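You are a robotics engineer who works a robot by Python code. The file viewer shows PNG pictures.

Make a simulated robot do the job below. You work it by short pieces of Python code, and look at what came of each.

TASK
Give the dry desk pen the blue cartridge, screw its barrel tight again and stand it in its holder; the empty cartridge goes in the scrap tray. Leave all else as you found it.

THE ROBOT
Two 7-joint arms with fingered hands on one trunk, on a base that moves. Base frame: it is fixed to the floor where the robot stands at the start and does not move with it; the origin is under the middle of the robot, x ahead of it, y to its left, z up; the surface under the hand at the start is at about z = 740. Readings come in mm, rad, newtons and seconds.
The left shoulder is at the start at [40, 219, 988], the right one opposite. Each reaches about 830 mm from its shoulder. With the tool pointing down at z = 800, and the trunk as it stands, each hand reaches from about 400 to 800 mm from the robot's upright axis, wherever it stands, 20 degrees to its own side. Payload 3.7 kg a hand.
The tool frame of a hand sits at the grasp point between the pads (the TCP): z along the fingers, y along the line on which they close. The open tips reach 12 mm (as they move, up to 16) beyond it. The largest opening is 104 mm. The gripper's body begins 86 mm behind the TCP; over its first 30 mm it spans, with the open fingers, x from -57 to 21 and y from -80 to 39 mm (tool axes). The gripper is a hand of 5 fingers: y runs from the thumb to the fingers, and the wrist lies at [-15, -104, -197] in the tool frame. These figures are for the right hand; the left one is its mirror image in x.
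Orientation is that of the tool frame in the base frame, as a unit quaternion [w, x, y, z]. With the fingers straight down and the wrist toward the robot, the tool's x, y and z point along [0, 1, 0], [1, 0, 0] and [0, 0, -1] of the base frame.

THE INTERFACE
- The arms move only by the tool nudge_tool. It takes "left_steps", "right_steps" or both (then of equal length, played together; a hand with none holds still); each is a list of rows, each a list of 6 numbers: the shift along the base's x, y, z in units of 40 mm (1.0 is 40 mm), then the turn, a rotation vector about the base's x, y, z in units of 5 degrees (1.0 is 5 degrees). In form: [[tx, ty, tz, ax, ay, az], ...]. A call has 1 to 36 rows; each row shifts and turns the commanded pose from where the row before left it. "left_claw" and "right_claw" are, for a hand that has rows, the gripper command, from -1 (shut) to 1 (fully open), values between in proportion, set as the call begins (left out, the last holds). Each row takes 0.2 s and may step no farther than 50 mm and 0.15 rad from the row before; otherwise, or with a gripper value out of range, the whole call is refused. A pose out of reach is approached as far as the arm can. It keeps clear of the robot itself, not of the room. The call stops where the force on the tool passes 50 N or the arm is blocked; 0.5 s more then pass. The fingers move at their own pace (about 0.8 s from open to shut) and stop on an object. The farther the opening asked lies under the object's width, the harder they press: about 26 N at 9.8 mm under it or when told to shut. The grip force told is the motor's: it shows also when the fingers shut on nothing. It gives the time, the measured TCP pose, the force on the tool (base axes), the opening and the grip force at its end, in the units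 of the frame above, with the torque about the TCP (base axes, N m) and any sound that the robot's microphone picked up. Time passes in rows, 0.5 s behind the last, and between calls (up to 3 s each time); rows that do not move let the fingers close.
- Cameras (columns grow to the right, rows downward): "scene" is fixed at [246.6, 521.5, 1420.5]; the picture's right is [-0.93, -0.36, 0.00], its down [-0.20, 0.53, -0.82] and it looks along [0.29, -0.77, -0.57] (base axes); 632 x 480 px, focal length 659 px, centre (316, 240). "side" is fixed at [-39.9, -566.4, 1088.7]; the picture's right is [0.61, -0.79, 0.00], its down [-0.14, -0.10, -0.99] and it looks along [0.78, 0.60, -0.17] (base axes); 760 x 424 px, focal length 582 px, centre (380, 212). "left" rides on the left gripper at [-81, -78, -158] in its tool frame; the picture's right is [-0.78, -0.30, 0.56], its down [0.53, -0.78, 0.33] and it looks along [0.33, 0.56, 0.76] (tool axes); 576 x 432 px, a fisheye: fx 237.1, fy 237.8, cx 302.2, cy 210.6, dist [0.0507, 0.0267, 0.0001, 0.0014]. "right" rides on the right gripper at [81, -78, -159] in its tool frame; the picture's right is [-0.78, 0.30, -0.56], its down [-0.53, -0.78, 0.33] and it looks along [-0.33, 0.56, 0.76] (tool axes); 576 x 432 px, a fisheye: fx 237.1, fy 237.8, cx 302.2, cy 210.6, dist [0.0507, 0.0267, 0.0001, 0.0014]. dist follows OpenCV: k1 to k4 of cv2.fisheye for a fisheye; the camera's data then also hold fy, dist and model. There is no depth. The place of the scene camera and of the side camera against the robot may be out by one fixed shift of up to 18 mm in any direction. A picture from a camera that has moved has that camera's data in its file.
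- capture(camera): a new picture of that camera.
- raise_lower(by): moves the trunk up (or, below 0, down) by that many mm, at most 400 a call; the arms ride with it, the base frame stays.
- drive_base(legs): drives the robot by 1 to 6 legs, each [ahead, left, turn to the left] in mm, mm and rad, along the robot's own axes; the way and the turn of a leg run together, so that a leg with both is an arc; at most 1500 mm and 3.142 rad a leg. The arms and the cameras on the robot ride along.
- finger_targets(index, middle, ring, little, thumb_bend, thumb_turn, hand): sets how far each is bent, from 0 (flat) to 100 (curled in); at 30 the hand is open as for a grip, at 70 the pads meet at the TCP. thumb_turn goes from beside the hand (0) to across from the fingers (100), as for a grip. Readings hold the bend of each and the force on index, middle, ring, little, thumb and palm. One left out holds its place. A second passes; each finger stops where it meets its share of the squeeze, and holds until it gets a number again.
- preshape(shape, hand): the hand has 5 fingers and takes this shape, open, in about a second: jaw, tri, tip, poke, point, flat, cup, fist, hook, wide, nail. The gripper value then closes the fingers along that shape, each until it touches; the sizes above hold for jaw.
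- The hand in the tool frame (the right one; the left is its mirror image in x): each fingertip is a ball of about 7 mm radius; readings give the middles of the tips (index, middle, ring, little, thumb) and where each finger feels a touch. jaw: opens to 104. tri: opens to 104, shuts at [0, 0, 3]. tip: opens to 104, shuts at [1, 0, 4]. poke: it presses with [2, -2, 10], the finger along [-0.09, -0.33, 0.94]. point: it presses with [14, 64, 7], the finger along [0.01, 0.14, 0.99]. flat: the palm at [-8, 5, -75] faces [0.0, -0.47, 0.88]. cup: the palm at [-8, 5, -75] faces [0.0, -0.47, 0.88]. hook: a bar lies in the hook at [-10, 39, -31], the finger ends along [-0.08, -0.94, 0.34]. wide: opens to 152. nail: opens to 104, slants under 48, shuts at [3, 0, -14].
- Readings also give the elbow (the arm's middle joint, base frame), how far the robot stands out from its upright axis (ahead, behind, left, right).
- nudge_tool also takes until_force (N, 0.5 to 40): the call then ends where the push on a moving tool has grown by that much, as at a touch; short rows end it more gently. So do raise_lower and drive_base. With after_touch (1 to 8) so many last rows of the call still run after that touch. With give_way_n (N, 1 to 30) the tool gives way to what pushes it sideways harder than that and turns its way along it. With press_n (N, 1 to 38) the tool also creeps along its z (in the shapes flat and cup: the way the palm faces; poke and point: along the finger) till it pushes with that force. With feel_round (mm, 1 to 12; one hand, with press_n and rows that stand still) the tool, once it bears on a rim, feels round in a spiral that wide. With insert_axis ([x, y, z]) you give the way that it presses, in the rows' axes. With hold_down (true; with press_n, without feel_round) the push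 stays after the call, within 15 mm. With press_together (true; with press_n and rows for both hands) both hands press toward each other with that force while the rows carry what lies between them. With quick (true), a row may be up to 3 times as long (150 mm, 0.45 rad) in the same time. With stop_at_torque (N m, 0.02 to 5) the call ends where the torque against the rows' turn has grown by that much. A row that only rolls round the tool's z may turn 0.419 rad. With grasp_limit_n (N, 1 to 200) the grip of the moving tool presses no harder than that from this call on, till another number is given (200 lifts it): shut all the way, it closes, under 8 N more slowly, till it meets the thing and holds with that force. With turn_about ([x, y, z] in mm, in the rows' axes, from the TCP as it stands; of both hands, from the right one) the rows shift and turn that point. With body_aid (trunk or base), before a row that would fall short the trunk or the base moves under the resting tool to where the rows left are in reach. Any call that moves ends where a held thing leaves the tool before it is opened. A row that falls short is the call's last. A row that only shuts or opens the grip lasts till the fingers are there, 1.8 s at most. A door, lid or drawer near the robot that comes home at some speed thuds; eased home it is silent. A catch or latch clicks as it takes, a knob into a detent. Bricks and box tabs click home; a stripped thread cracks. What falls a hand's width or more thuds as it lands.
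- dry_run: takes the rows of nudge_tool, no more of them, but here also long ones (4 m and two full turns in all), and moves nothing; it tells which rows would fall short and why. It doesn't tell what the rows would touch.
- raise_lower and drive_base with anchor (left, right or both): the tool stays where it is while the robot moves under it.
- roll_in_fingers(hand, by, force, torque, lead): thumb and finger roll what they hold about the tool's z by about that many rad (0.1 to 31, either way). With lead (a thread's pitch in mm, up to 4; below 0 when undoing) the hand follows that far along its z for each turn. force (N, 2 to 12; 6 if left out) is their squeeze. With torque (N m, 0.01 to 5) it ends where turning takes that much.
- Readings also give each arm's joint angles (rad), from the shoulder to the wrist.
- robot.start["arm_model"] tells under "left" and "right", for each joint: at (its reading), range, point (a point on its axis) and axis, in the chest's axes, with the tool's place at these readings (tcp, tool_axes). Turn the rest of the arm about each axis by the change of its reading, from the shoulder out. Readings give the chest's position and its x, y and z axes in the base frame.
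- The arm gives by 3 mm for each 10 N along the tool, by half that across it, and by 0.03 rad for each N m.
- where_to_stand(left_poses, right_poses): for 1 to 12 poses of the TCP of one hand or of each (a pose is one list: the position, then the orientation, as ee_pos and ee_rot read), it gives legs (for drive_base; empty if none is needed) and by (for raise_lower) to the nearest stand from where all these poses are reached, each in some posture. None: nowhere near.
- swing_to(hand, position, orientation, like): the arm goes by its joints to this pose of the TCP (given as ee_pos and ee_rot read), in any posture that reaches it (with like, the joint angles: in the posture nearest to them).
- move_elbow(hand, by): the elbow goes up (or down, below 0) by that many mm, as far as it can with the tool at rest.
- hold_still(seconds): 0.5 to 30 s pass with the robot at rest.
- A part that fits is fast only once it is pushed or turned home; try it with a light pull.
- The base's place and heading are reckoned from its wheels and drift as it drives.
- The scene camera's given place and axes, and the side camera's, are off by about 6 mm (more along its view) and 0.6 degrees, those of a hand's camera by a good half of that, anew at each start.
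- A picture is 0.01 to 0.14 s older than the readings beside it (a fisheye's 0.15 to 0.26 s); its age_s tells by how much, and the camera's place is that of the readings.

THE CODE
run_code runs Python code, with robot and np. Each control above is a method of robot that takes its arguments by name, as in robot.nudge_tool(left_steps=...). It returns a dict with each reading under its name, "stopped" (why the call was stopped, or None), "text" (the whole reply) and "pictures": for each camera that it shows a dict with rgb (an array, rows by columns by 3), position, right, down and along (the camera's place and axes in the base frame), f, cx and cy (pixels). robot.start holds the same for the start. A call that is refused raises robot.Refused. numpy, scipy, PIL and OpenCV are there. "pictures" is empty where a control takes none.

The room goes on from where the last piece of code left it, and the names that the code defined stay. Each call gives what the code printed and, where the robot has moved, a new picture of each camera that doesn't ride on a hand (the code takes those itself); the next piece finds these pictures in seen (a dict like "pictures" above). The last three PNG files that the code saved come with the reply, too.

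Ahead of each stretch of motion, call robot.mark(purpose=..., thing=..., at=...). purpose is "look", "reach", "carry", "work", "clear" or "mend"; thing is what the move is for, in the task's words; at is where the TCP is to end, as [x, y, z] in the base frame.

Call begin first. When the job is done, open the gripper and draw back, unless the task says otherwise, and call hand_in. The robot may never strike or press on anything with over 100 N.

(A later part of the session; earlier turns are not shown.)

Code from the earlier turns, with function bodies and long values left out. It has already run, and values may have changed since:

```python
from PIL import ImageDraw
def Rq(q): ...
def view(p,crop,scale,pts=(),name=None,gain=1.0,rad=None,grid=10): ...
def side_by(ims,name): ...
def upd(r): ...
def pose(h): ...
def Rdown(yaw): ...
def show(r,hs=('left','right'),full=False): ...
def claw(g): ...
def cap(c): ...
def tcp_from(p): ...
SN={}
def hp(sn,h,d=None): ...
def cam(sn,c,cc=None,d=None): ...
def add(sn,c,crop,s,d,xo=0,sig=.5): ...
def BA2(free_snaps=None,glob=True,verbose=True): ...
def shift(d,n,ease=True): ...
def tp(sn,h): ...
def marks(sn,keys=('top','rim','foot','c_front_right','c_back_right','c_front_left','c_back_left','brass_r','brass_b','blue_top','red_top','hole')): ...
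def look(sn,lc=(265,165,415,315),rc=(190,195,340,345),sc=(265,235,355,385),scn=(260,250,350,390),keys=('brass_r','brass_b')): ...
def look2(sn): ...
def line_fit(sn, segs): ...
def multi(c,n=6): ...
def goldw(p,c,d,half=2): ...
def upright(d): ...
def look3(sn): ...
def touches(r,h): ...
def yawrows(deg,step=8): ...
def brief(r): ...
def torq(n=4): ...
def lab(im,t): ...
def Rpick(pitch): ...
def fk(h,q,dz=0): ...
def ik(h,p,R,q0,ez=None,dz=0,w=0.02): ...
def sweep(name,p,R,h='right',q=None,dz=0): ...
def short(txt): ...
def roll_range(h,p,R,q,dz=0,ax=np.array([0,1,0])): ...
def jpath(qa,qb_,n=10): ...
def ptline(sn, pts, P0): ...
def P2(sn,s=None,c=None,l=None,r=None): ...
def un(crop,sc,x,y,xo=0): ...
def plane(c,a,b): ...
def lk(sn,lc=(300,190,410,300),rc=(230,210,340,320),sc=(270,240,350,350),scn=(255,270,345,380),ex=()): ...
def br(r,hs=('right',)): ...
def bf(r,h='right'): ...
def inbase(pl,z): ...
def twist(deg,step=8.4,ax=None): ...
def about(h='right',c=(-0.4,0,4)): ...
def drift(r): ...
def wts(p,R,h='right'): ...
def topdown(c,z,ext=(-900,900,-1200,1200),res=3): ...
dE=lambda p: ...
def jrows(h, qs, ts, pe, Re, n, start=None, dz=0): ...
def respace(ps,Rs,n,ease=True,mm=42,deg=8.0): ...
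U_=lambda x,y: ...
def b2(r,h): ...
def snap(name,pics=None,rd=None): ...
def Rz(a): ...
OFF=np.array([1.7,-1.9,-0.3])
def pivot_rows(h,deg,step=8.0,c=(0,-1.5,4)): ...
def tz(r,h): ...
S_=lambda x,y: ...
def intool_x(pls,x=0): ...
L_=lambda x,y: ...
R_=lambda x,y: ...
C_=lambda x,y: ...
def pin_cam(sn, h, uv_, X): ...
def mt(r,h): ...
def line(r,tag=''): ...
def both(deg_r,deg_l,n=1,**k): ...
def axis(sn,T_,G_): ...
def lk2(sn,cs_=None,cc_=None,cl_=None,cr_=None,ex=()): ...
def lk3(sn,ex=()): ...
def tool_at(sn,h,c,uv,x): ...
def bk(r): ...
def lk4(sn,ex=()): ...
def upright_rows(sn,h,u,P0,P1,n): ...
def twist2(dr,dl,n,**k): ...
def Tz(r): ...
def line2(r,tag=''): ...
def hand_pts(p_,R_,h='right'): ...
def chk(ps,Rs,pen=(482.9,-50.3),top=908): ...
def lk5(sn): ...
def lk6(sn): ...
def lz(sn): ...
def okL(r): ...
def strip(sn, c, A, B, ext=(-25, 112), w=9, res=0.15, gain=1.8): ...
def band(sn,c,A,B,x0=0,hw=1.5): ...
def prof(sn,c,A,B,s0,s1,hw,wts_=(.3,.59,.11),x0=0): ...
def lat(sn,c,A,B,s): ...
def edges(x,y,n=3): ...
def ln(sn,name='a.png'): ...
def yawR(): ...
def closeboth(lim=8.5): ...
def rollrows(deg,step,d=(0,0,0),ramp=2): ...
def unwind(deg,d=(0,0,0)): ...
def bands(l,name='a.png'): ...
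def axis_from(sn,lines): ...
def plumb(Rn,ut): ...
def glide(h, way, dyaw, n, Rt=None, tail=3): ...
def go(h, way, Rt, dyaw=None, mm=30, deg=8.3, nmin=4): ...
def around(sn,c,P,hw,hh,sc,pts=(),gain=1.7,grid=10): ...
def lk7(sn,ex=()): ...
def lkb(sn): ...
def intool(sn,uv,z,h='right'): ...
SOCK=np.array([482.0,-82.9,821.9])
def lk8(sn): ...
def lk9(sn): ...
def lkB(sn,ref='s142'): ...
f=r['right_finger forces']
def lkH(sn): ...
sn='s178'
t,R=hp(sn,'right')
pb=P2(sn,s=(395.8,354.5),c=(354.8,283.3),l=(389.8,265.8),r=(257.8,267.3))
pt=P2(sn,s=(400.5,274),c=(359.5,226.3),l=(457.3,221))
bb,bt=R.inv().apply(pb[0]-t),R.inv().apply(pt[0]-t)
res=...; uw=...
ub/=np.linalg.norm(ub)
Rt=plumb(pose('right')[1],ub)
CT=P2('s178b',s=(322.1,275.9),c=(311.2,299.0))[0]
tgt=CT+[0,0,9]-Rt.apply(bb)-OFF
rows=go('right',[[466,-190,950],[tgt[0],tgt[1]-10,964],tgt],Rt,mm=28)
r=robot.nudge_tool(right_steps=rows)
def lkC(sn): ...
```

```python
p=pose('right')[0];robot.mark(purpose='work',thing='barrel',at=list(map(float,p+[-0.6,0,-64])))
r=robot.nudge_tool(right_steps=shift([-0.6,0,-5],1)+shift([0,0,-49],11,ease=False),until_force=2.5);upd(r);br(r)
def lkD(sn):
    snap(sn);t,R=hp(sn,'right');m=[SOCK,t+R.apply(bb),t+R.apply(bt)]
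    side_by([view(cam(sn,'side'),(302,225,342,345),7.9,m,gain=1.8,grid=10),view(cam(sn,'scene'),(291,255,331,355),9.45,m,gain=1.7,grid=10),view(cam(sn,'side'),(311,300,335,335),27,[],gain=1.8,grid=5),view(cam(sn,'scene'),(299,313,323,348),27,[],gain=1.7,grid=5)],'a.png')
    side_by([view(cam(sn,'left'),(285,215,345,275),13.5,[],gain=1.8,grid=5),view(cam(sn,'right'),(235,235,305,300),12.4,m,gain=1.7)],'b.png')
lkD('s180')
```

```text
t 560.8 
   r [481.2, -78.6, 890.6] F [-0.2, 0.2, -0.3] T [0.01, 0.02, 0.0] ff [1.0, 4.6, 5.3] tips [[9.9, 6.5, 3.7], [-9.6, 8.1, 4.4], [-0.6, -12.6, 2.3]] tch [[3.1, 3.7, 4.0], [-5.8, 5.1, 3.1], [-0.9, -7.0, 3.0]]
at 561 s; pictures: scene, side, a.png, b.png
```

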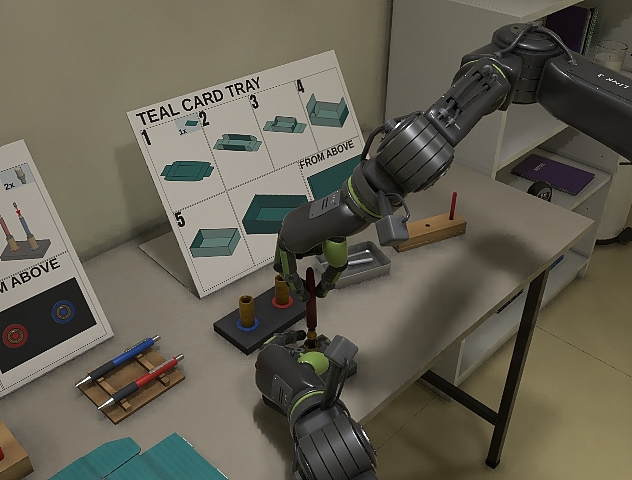

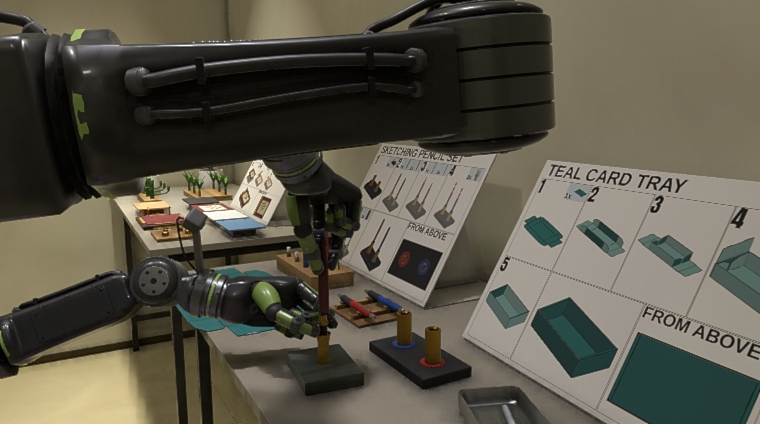

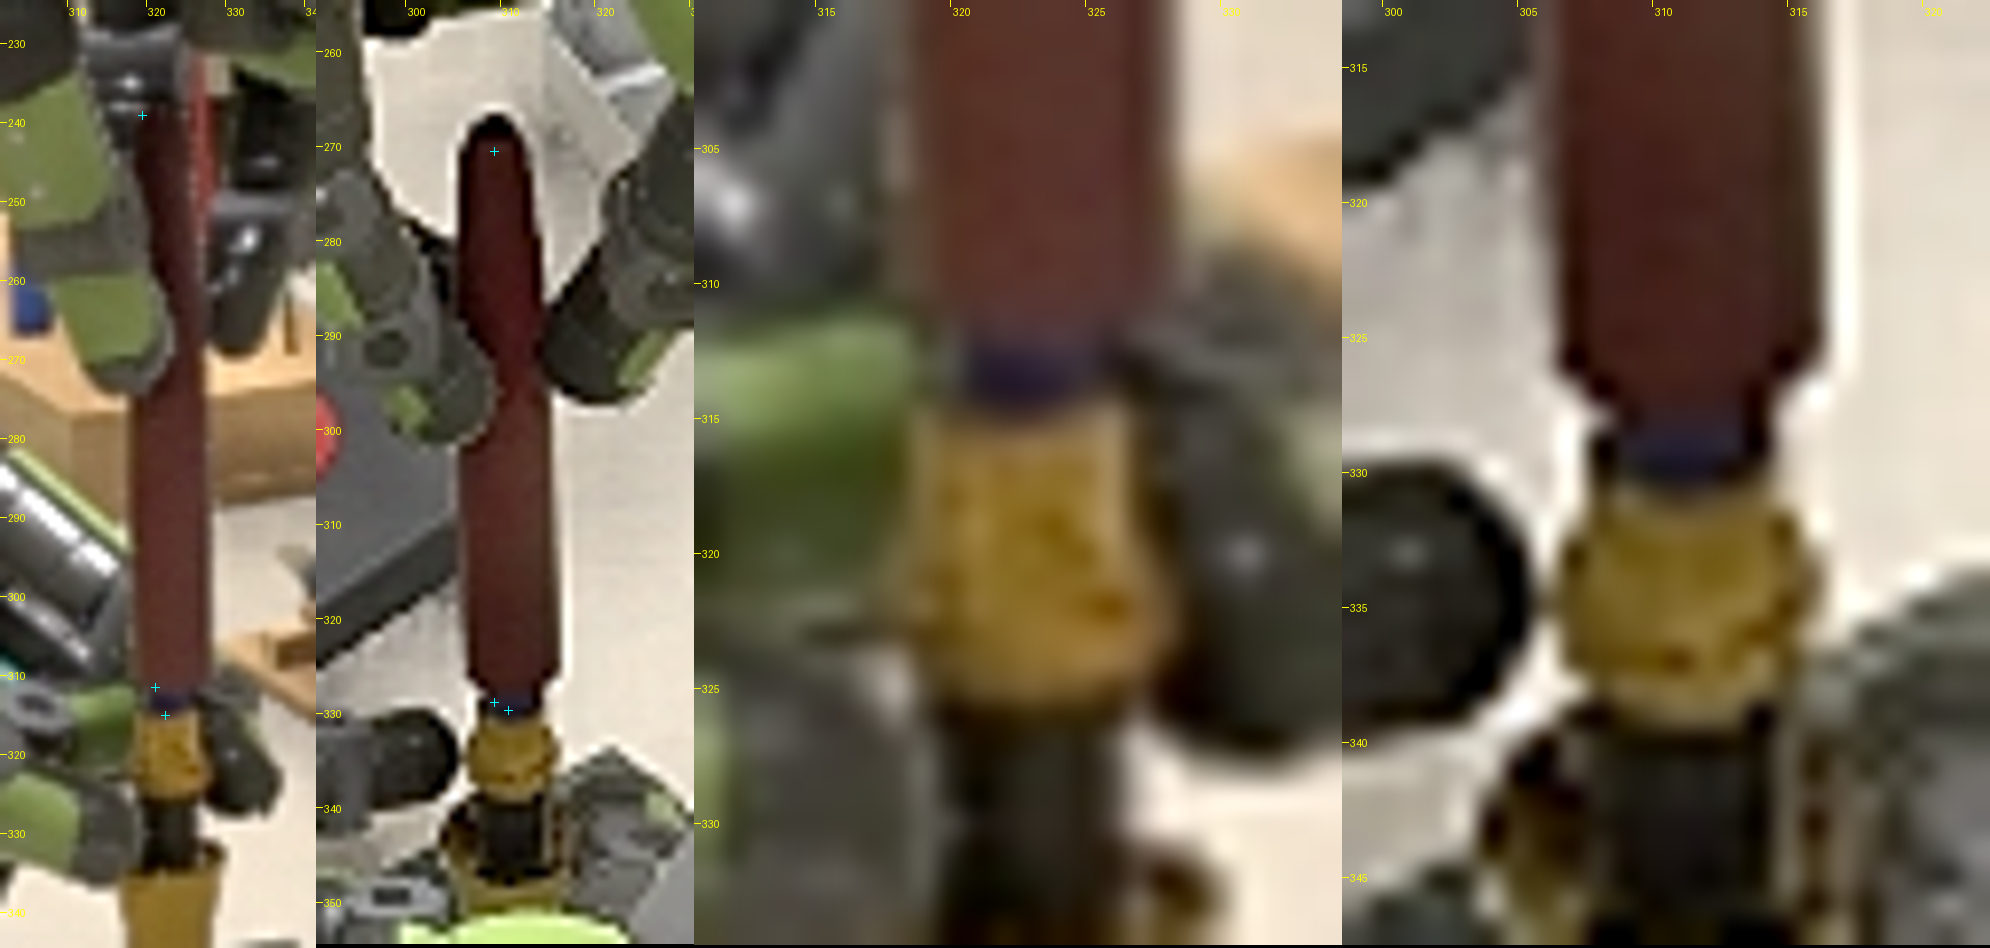

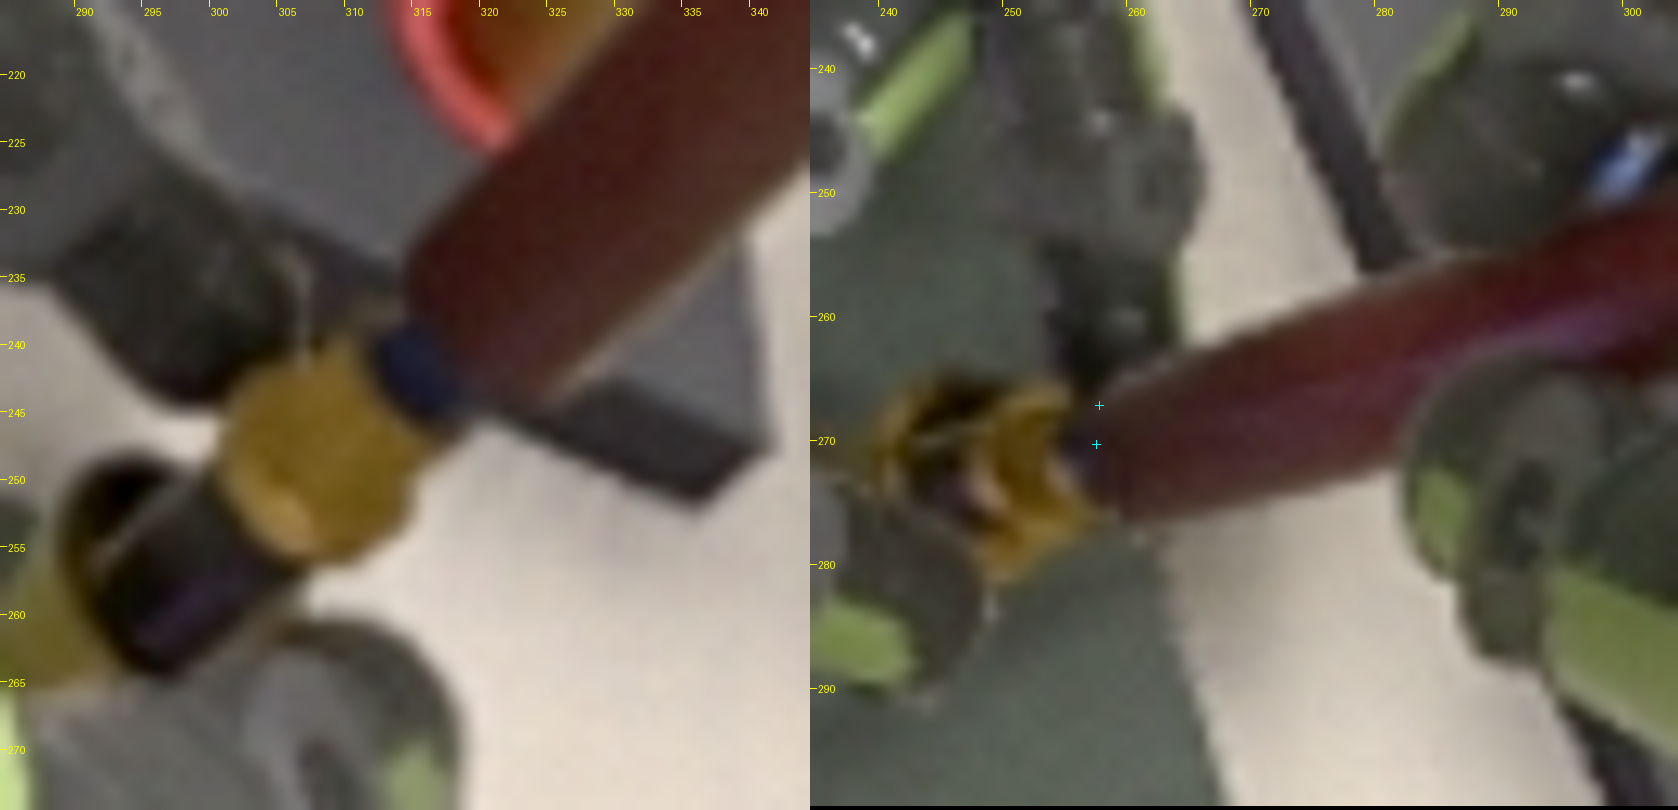

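```python
r=robot.nudge_tool(right_steps=shift([-1.3,-0.3,-1.5],1)+shift([0,0,-9],6,ease=False),until_force=2.0);upd(r);br(r)
lkD('s181')
```

```text
t 562.6 stopped in row 7 (right hand): the force on the tool changed by as much as was asked; the commanded pose now lies on the row's line, as far along as the tool got
   r [479.7, -79.6, 885.0] F [0.5, -0.3, 2.2] T [0.0, 0.02, -0.03] ff [2.3, 5.1, 6.3] tips [[8.0, 4.6, 4.1], [-8.7, 8.2, 3.2], [0.0, -12.8, 3.7]] tch [[4.2, 3.3, 4.1], [-5.5, 4.7, 2.6], [-1.0, -6.5, 3.0]]
at 563 s; pictures: scene, side, a.png, b.png
```

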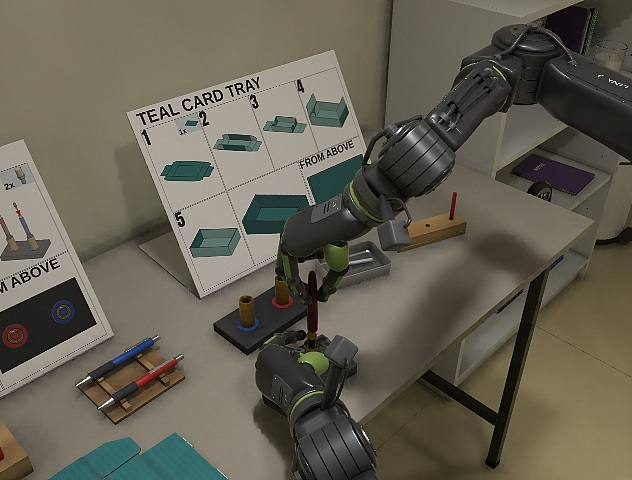

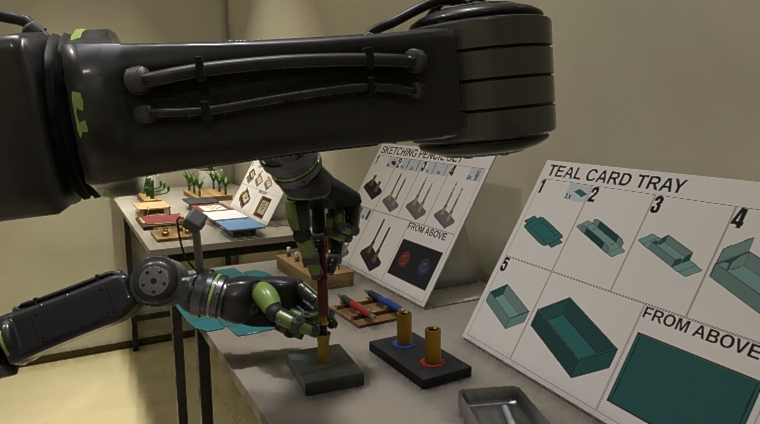

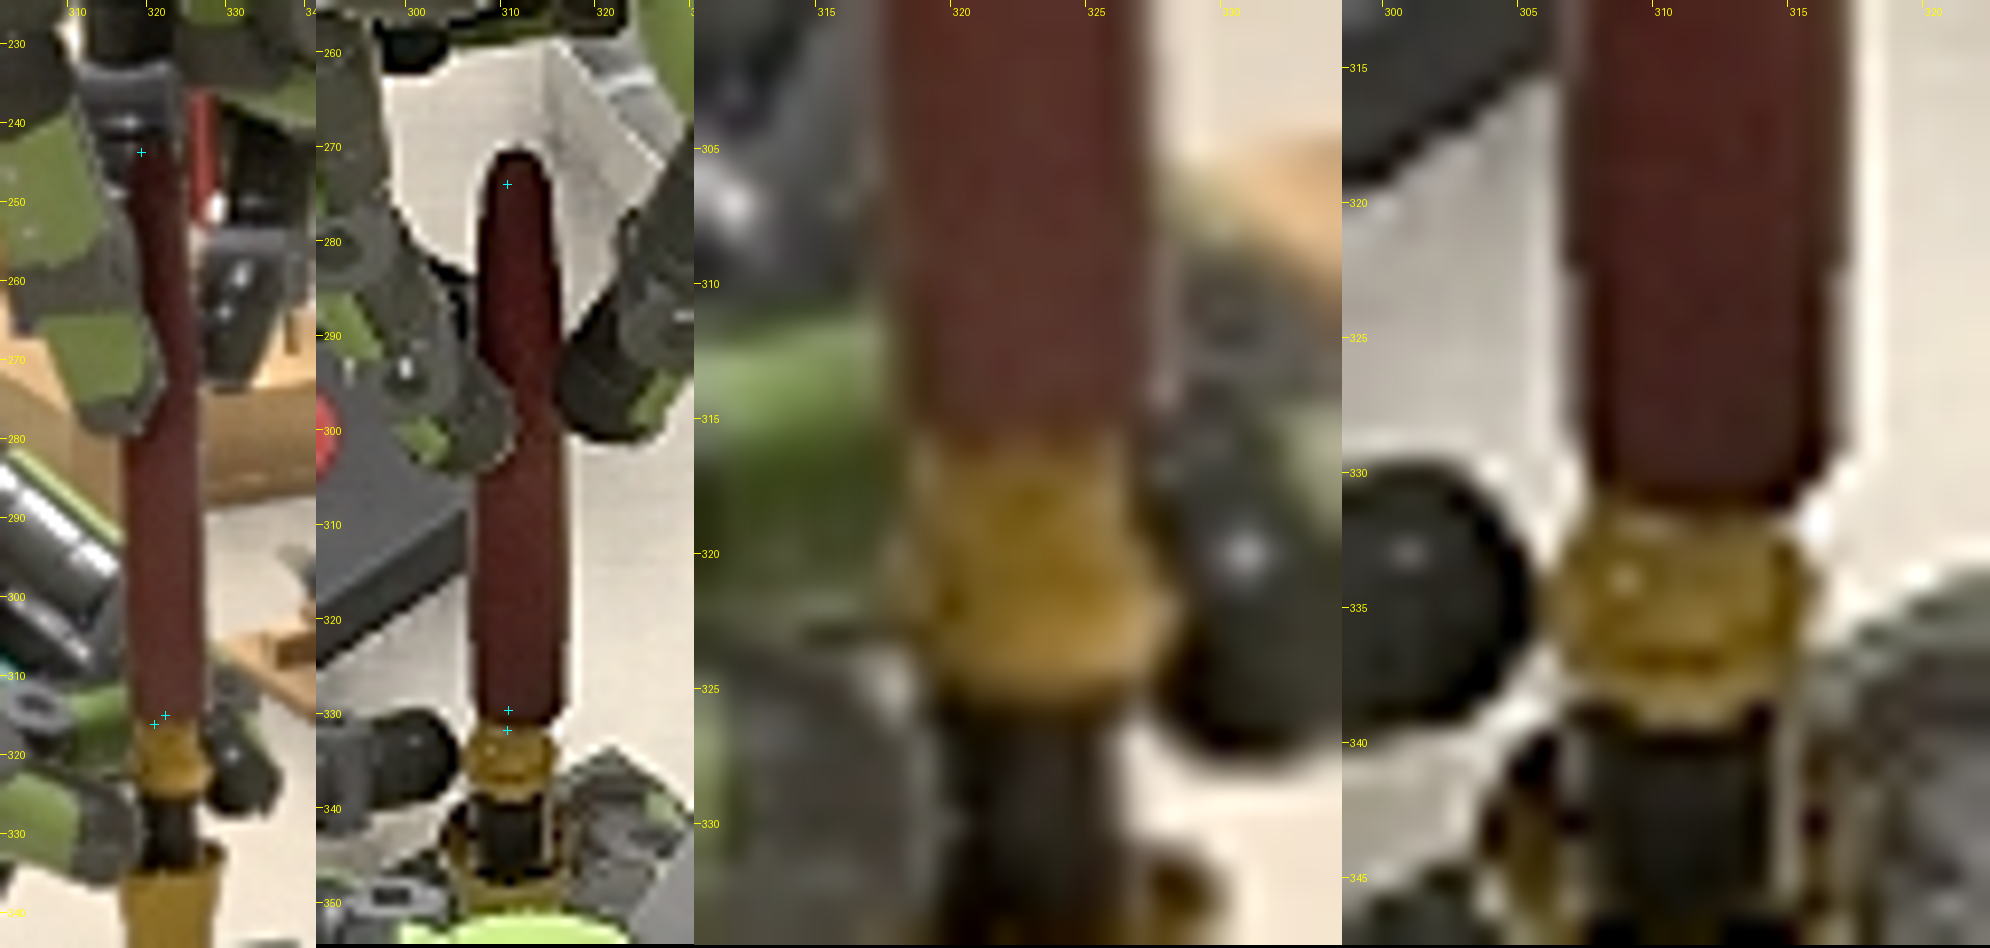

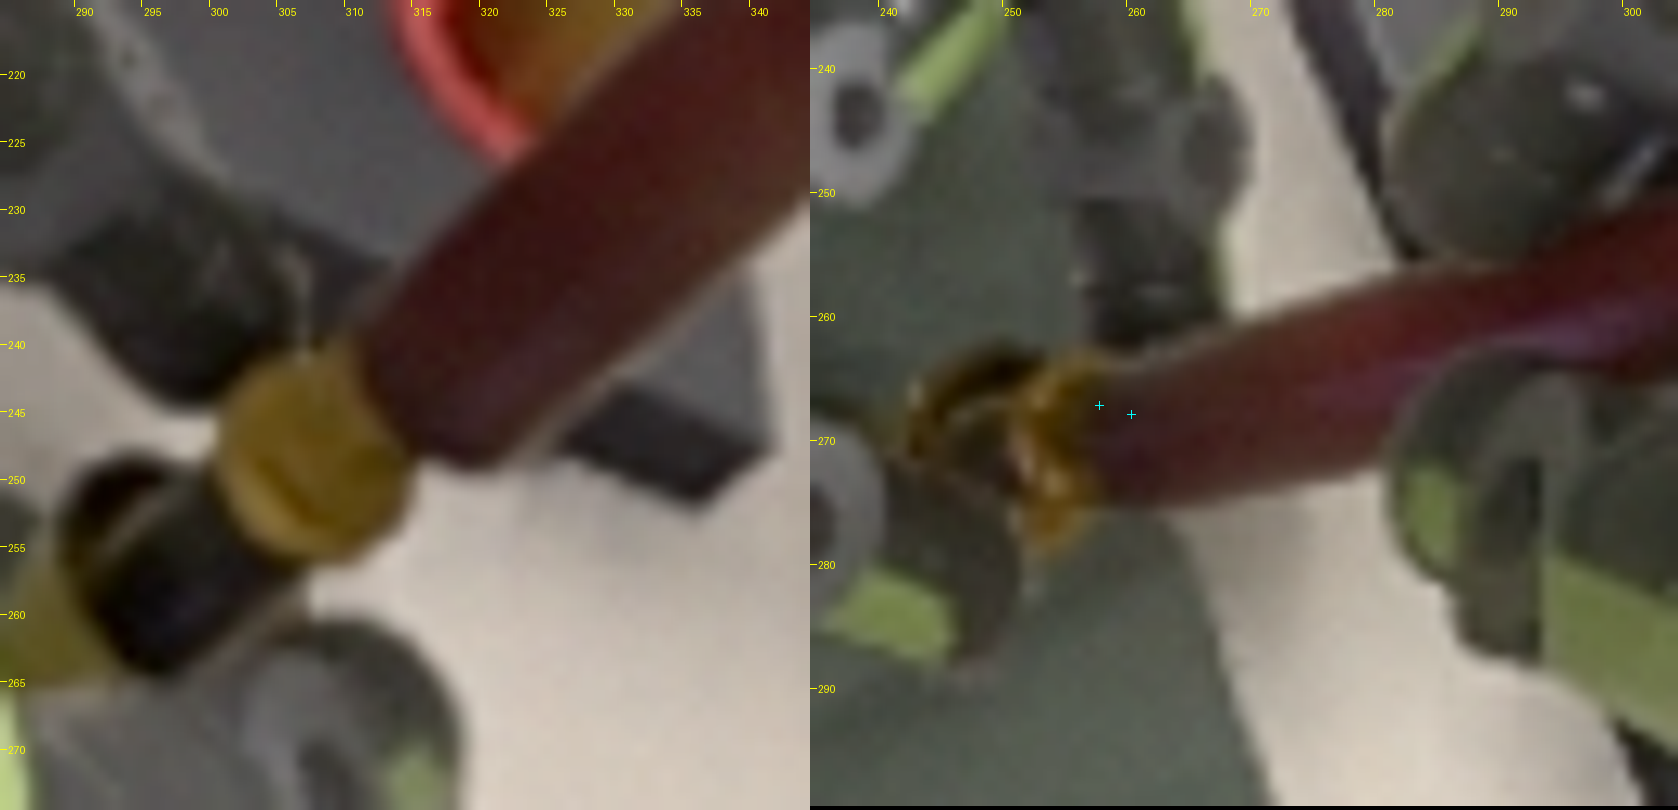

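```python
r=robot.nudge_tool(right_steps=shift([1.1,0.1,1.5],1));upd(r);br(r)
r=robot.nudge_tool(right_steps=shift([0,0,-6],5,ease=False),until_force=2.0);upd(r);br(r)
lkD('s182')
```

```text
t 562.9 
   r [479.0, -79.4, 885.3] F [0.2, 0.6, -0.8] T [-0.01, 0.0, -0.01] ff [2.2, 4.8, 5.5] tips [[8.0, 4.6, 4.1], [-8.7, 8.2, 3.2], [0.0, -12.8, 3.7]] tch [[4.2, 3.2, 3.8], [-5.9, 4.6, 3.1], [-0.6, -6.9, 2.3]]
t 564.2 stopped in row 4 (right hand): the force on the tool changed by as much as was asked; the commanded pose now lies on the row's line, as far along as the tool got
   r [478.7, -79.8, 884.8] F [-0.2, 0.7, 1.3] T [-0.04, 0.0, -0.01] ff [2.4, 5.4, 6.5] tips [[8.0, 4.6, 4.1], [-8.7, 8.2, 3.2], [0.0, -12.8, 3.7]] tch [[3.6, 2.7, 4.2], [-5.8, 5.1, 3.3], [-1.1, -6.7, 2.8]]
at 564 s; pictures: scene, side, a.png, b.png
```

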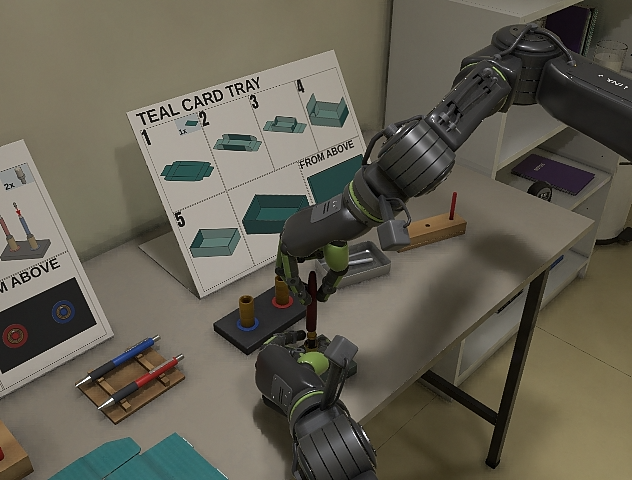

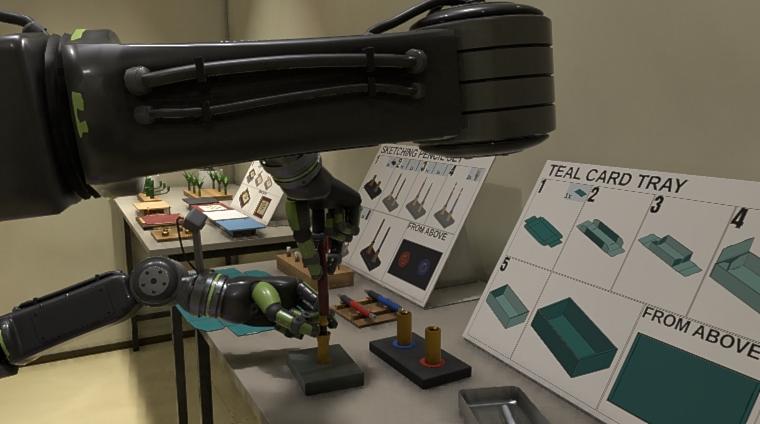

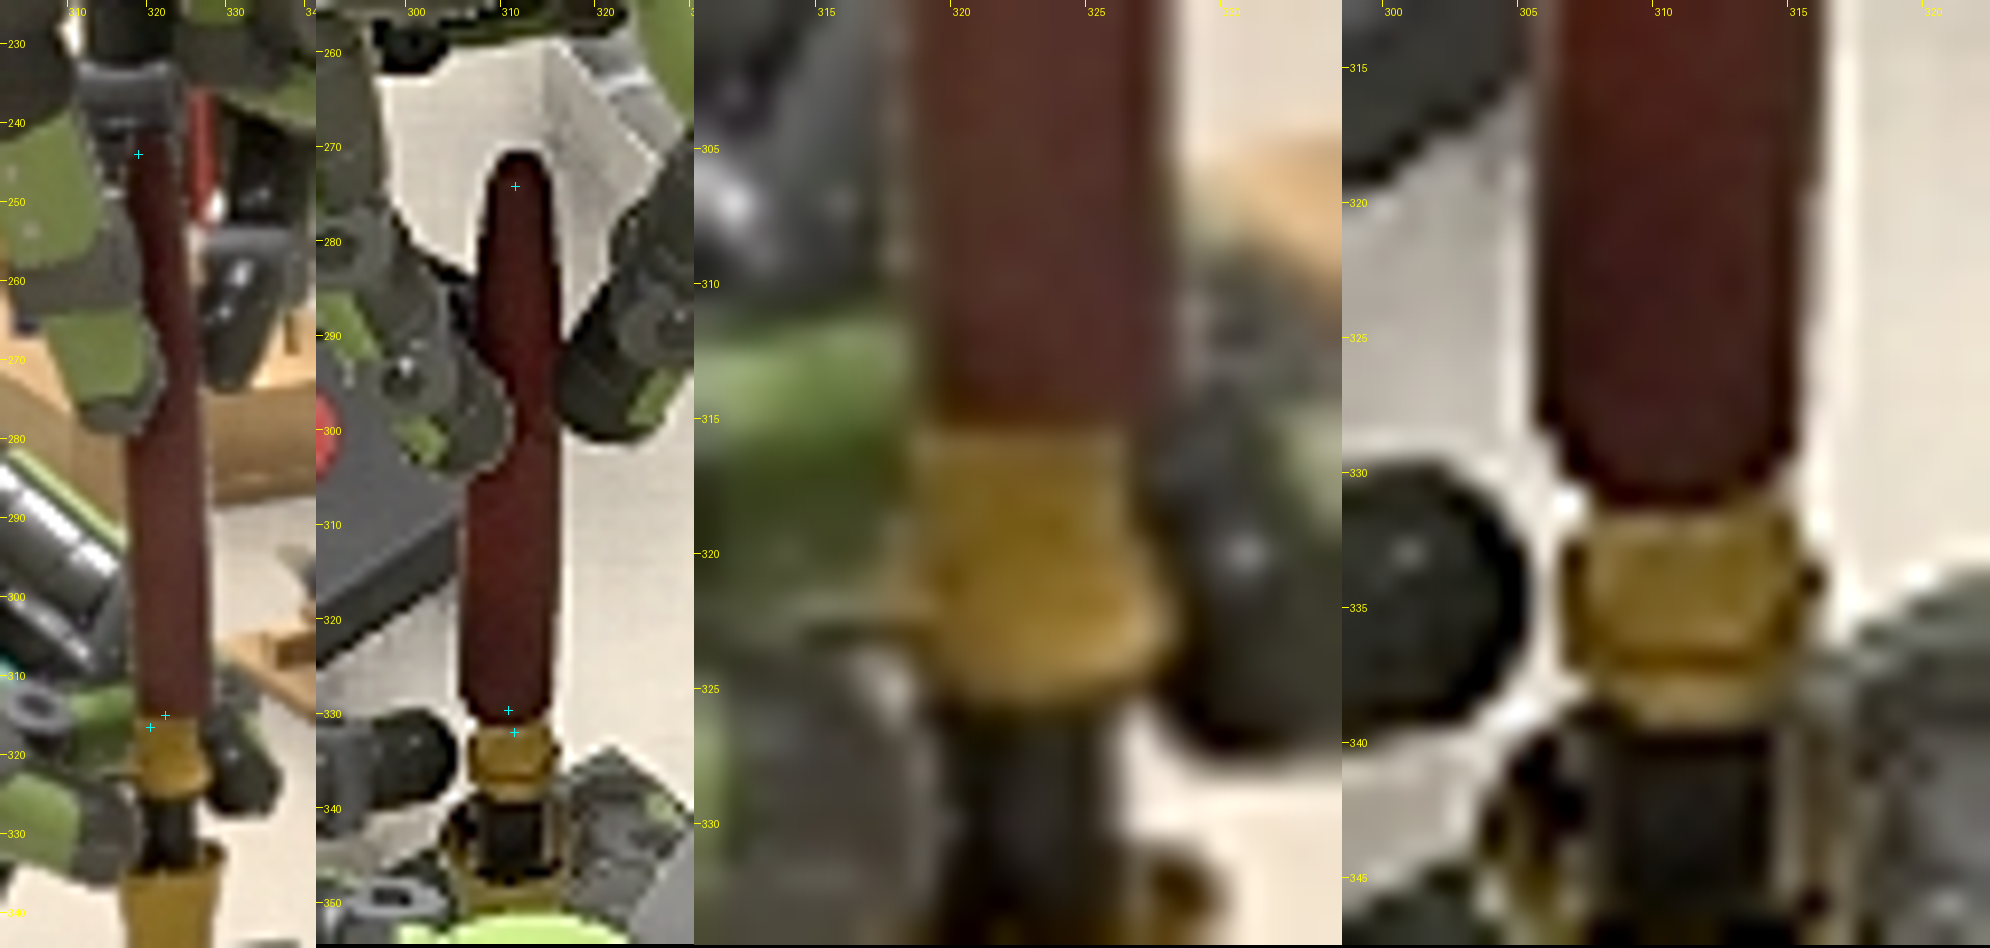

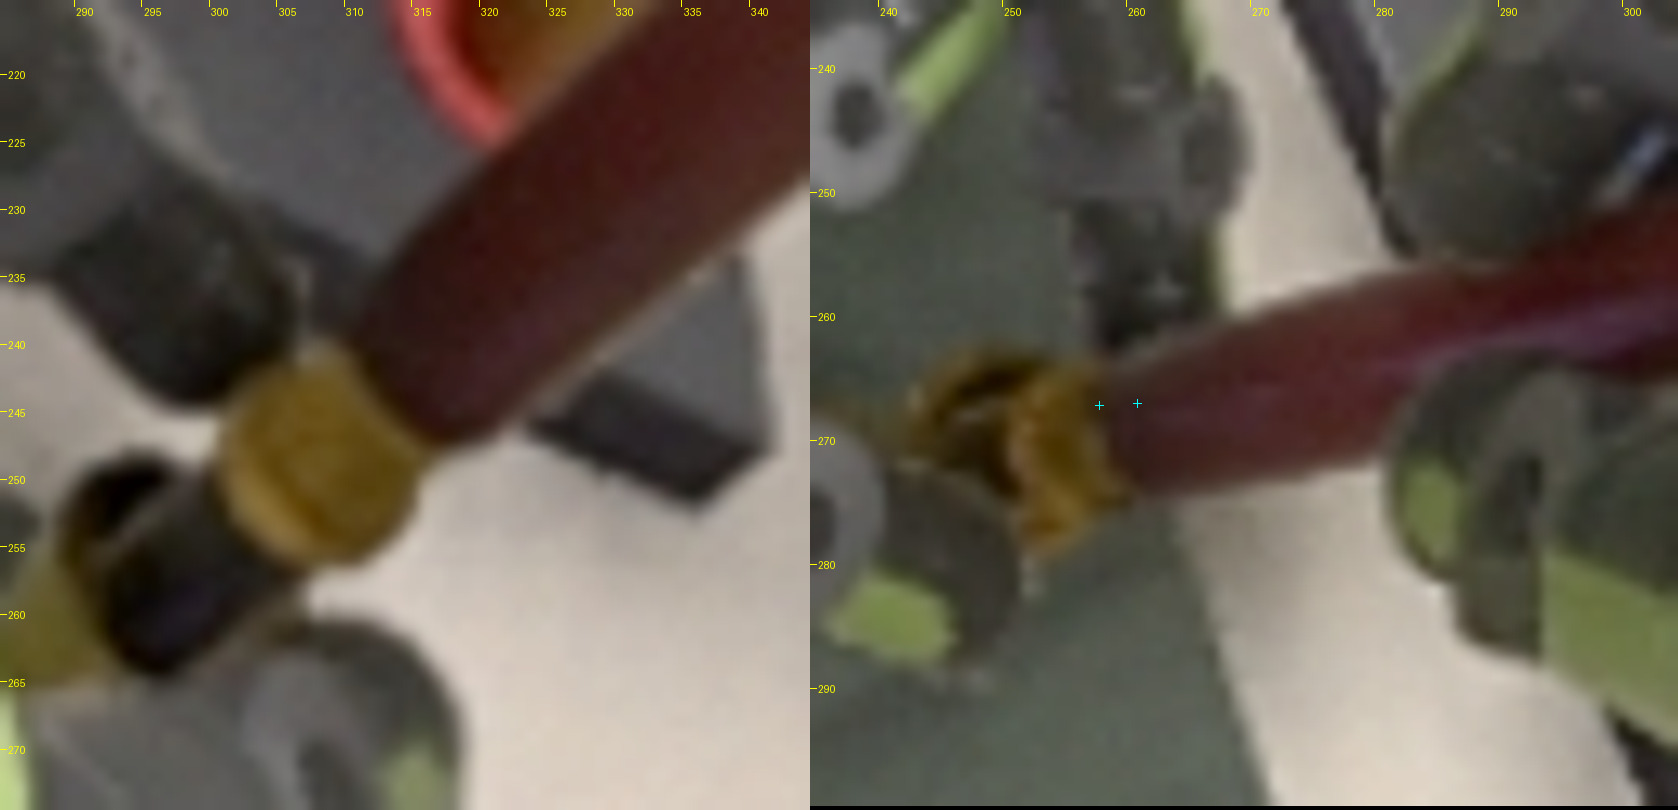

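```python
for k in list(SN)[-85:-42]:
    s=SN[k];print(k,s['pose']['right'][0],s['pose']['left'][0])
```

```text
s99 [489.8 -86.  852. ] [488.7  41.3 824. ]
s100 [481.7 -51.7 852.1] [488.7  41.5 824. ]
s101 [481.  -52.  873.3] [480.5 -45.2 816. ]
s102 [480.9 -51.8 873.4] [481.4 -44.1 817.9]
s103 [480.7 -52.3 873. ] [481.5 -48.2 817.5]
s104 [482.  -54.1 873.3] [481.3 -48.4 817.4]
s105 [481.5 -57.1 874.6] [482.6 -47.8 816.6]
s106 [481.9 -54.1 872.7] [482.5 -47.7 816.7]
s107 [482.1 -54.  873. ] [482.7 -48.1 816.6]
s108 [480.7 -55.1 872.1] [482.5 -47.8 816.8]
s109 [480.7 -54.6 871.9] [483.9 -49.7 815.7]
s110 [483.8 -53.6 873.8] [484.4 -50.4 815.9]
s111 [483.3 -53.3 873.9] [483.1  -3.7 821.1]
s112 [484.8 -49.5 851.5] [481.4  -3.1 820.7]
s113 [482.5 -50.3 945.1] [483.6 -46.4 807.5]
s114 [481.5 -48.6 890.1] [483.2 -46.  805.7]
s115 [481.5 -48.6 890.1] [483.2 -46.  805.7]
s116 [483.7 -49.2 893.1] [481.6 -45.2 806.7]
s117 [484.9 -51.3 893.9] [480.6 -46.6 806.9]
s118 [482.  -77.4 946.3] [481.5 -47.4 807.8]
s119 [482.1 -77.3 946.3] [482.7 -15.4 793. ]
s120 [482.1 -77.2 946.3] [482.2 -65.7 793.1]
s121 [478.  -81.  876.7] [480.  -80.4 804.3]
s122 [478. -81. 877.] [480.2 -75.6 805.6]
s123 [478.  -80.8 877.1] [481.6 -76.  805.8]
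s124 [478. -81. 877.] [482.  -77.2 805.6]
s125 [478.5 -80.9 876.8] [481.9 -79.1 806.2]
s126 [477.4 -79.3 880.5] [481.4 -78.5 808.8]
s127 [478.9 -79.3 903.4] [479.8 -77.3 825.1]
s128 [476.6 -80.4 903. ] [479.6 -77.8 826.4]
s129 [478.5 -80.5 884.5] [481.1 -80.3 805.7]
s130 [479.2 -78.2 877.8] [479.8 -76.7 807.1]
s131 [479.4 -80.2 879.5] [479.5 -76.8 806.9]
s132 [479.2 -80.6 877.4] [479.8 -76.6 806.8]
s133 [483.  -79.9 882.4] [480.9 -76.2 807.3]
s134 [479.2 -78.7 881.9] [480.7 -76.8 807.4]
s135 [479.3 -79.  881.9] [480.6 -76.6 807.3]
s136 [481.9 -79.8 880.7] [480.5 -76.8 807.3]
s137 [478.9 -80.8 883.8] [480.5 -76.6 807.2]
s138 [481.4 -78.6 909.4] [480.7 -76.7 807.3]
s139 [480.2 -81.2 962.7] [480.8 -76.9 807.4]
s140 [ 461.3 -212.6  814.6] [480.2 -76.3 806. ]
s141 [ 462.6 -213.4  801.3] [480.  -76.4 806. ]
at 564 s; pictures: none, as the robot has not moved
```

```python
def bs(l,c='side',name='a.png'):
    ims=[]
    for s_ in l:
        A=np.array([481.3,-81.8,810.5]);B=A+[0,0,100]
        im=strip(s_,c,A,B,ext=(-16,22),w=8.5,res=0.085,gain=2.0);ImageDraw.Draw(im).text((120,5),s_,fill='yellow');ims.append(im)
    side_by(ims,name)
l=['s122','s130','s132','s134','s135','s136','s137','s180','s182']
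bs(l,'side','a.png');bs(l,'left','b.png');bs(l,'scene','c.png')
```

```text
at 564 s; pictures: a.png, b.png, c.png
```

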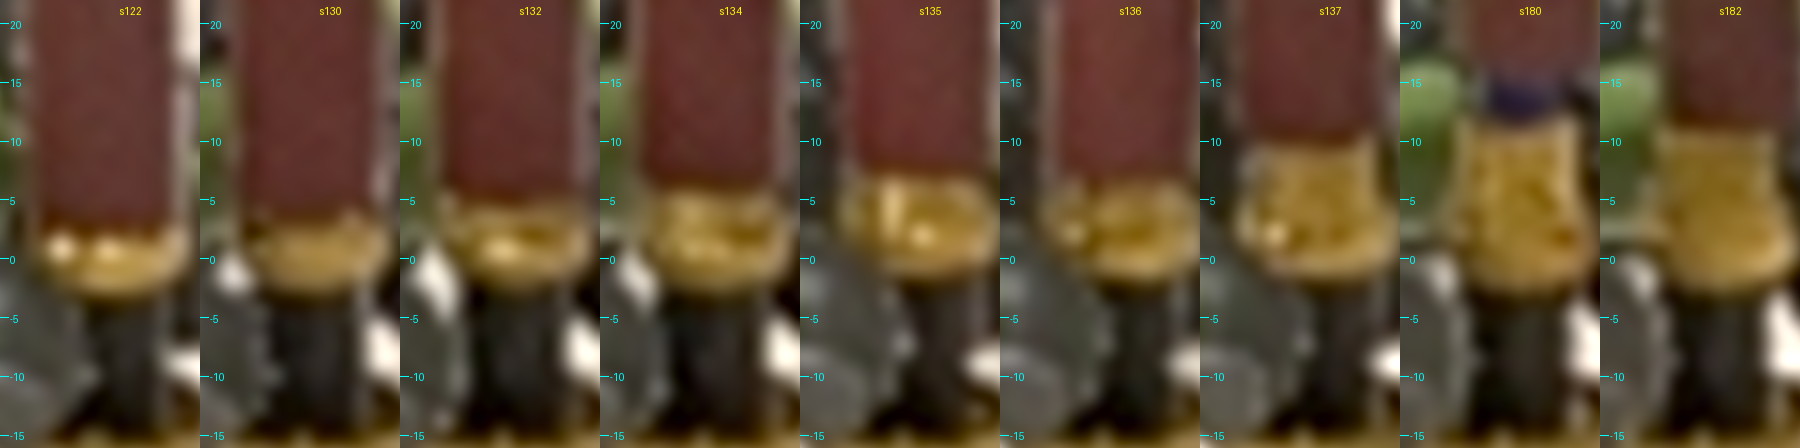

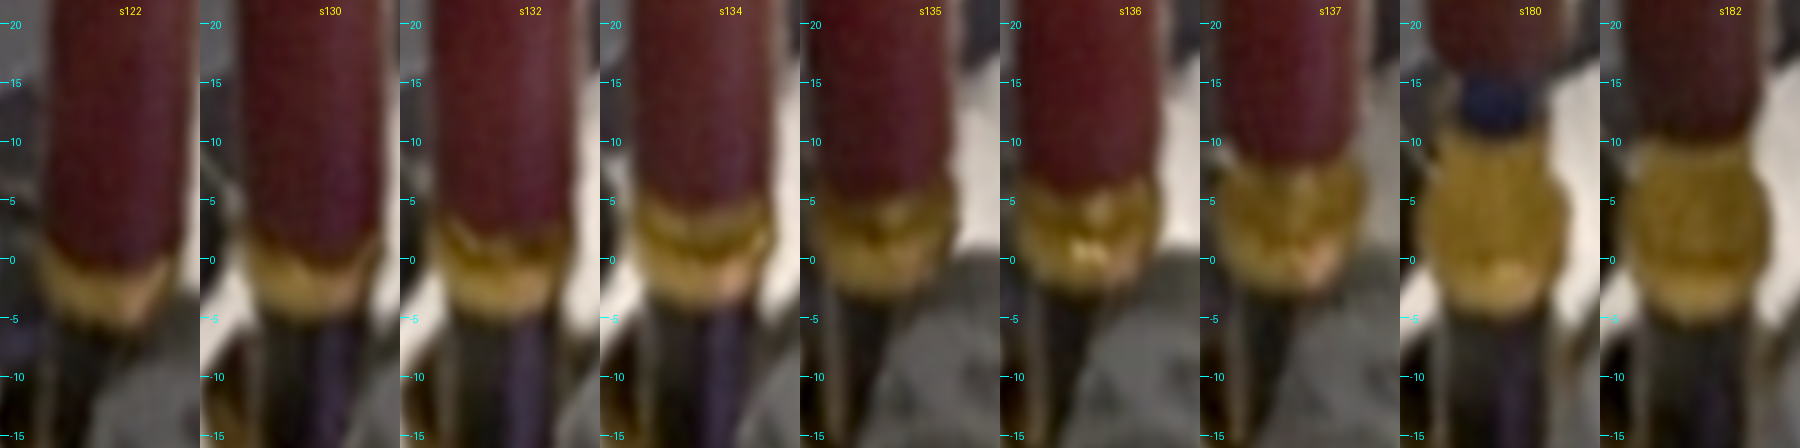

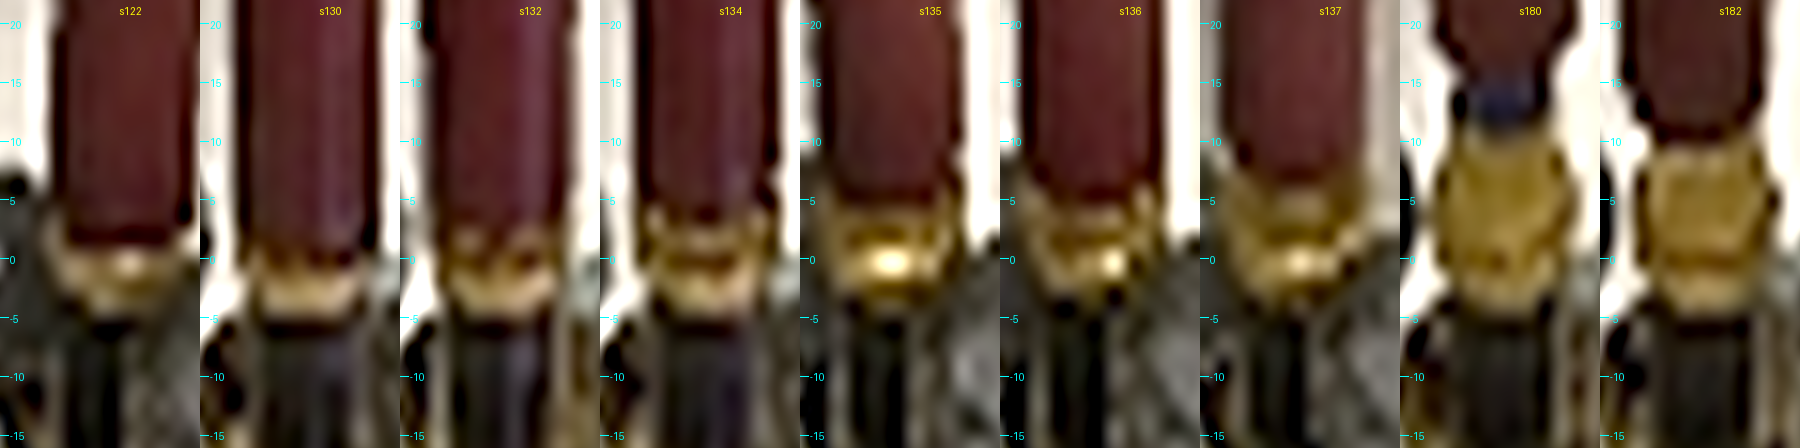

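```python
r=robot.nudge_tool(right_steps=shift([-0.6,0.4,3.0],1));upd(r);br(r)
def lkE(sn):
    snap(sn);ims=[]
    A=np.array([481.6,-82.6,810.5]);B=A+[0,0,100]
    for c in('side','scene','left','right'):
        im=strip(sn,c,A,B,ext=(-8,28),w=9,res=0.04,gain=2.0);d=ImageDraw.Draw(im)
        for x in range(-8,9): d.line([(x+9)/0.04,im.height-(14 if x%5==0 else 7),(x+9)/0.04,im.height],fill='cyan')
        ims.append(im)
    side_by(ims,'a.png')
lkE('s183')
```

```text
t 564.7 
   r [477.9, -79.3, 886.3] F [0.4, 0.2, 0.3] T [0.01, -0.03, -0.02] ff [2.5, 5.0, 5.5] tips [[8.0, 4.6, 4.1], [-8.7, 8.2, 3.2], [0.0, -12.8, 3.7]] tch [[2.6, 2.2, 4.3], [-6.0, 4.7, 2.9], [-1.1, -7.2, 3.4]]
at 565 s; pictures: scene, side, a.png
```

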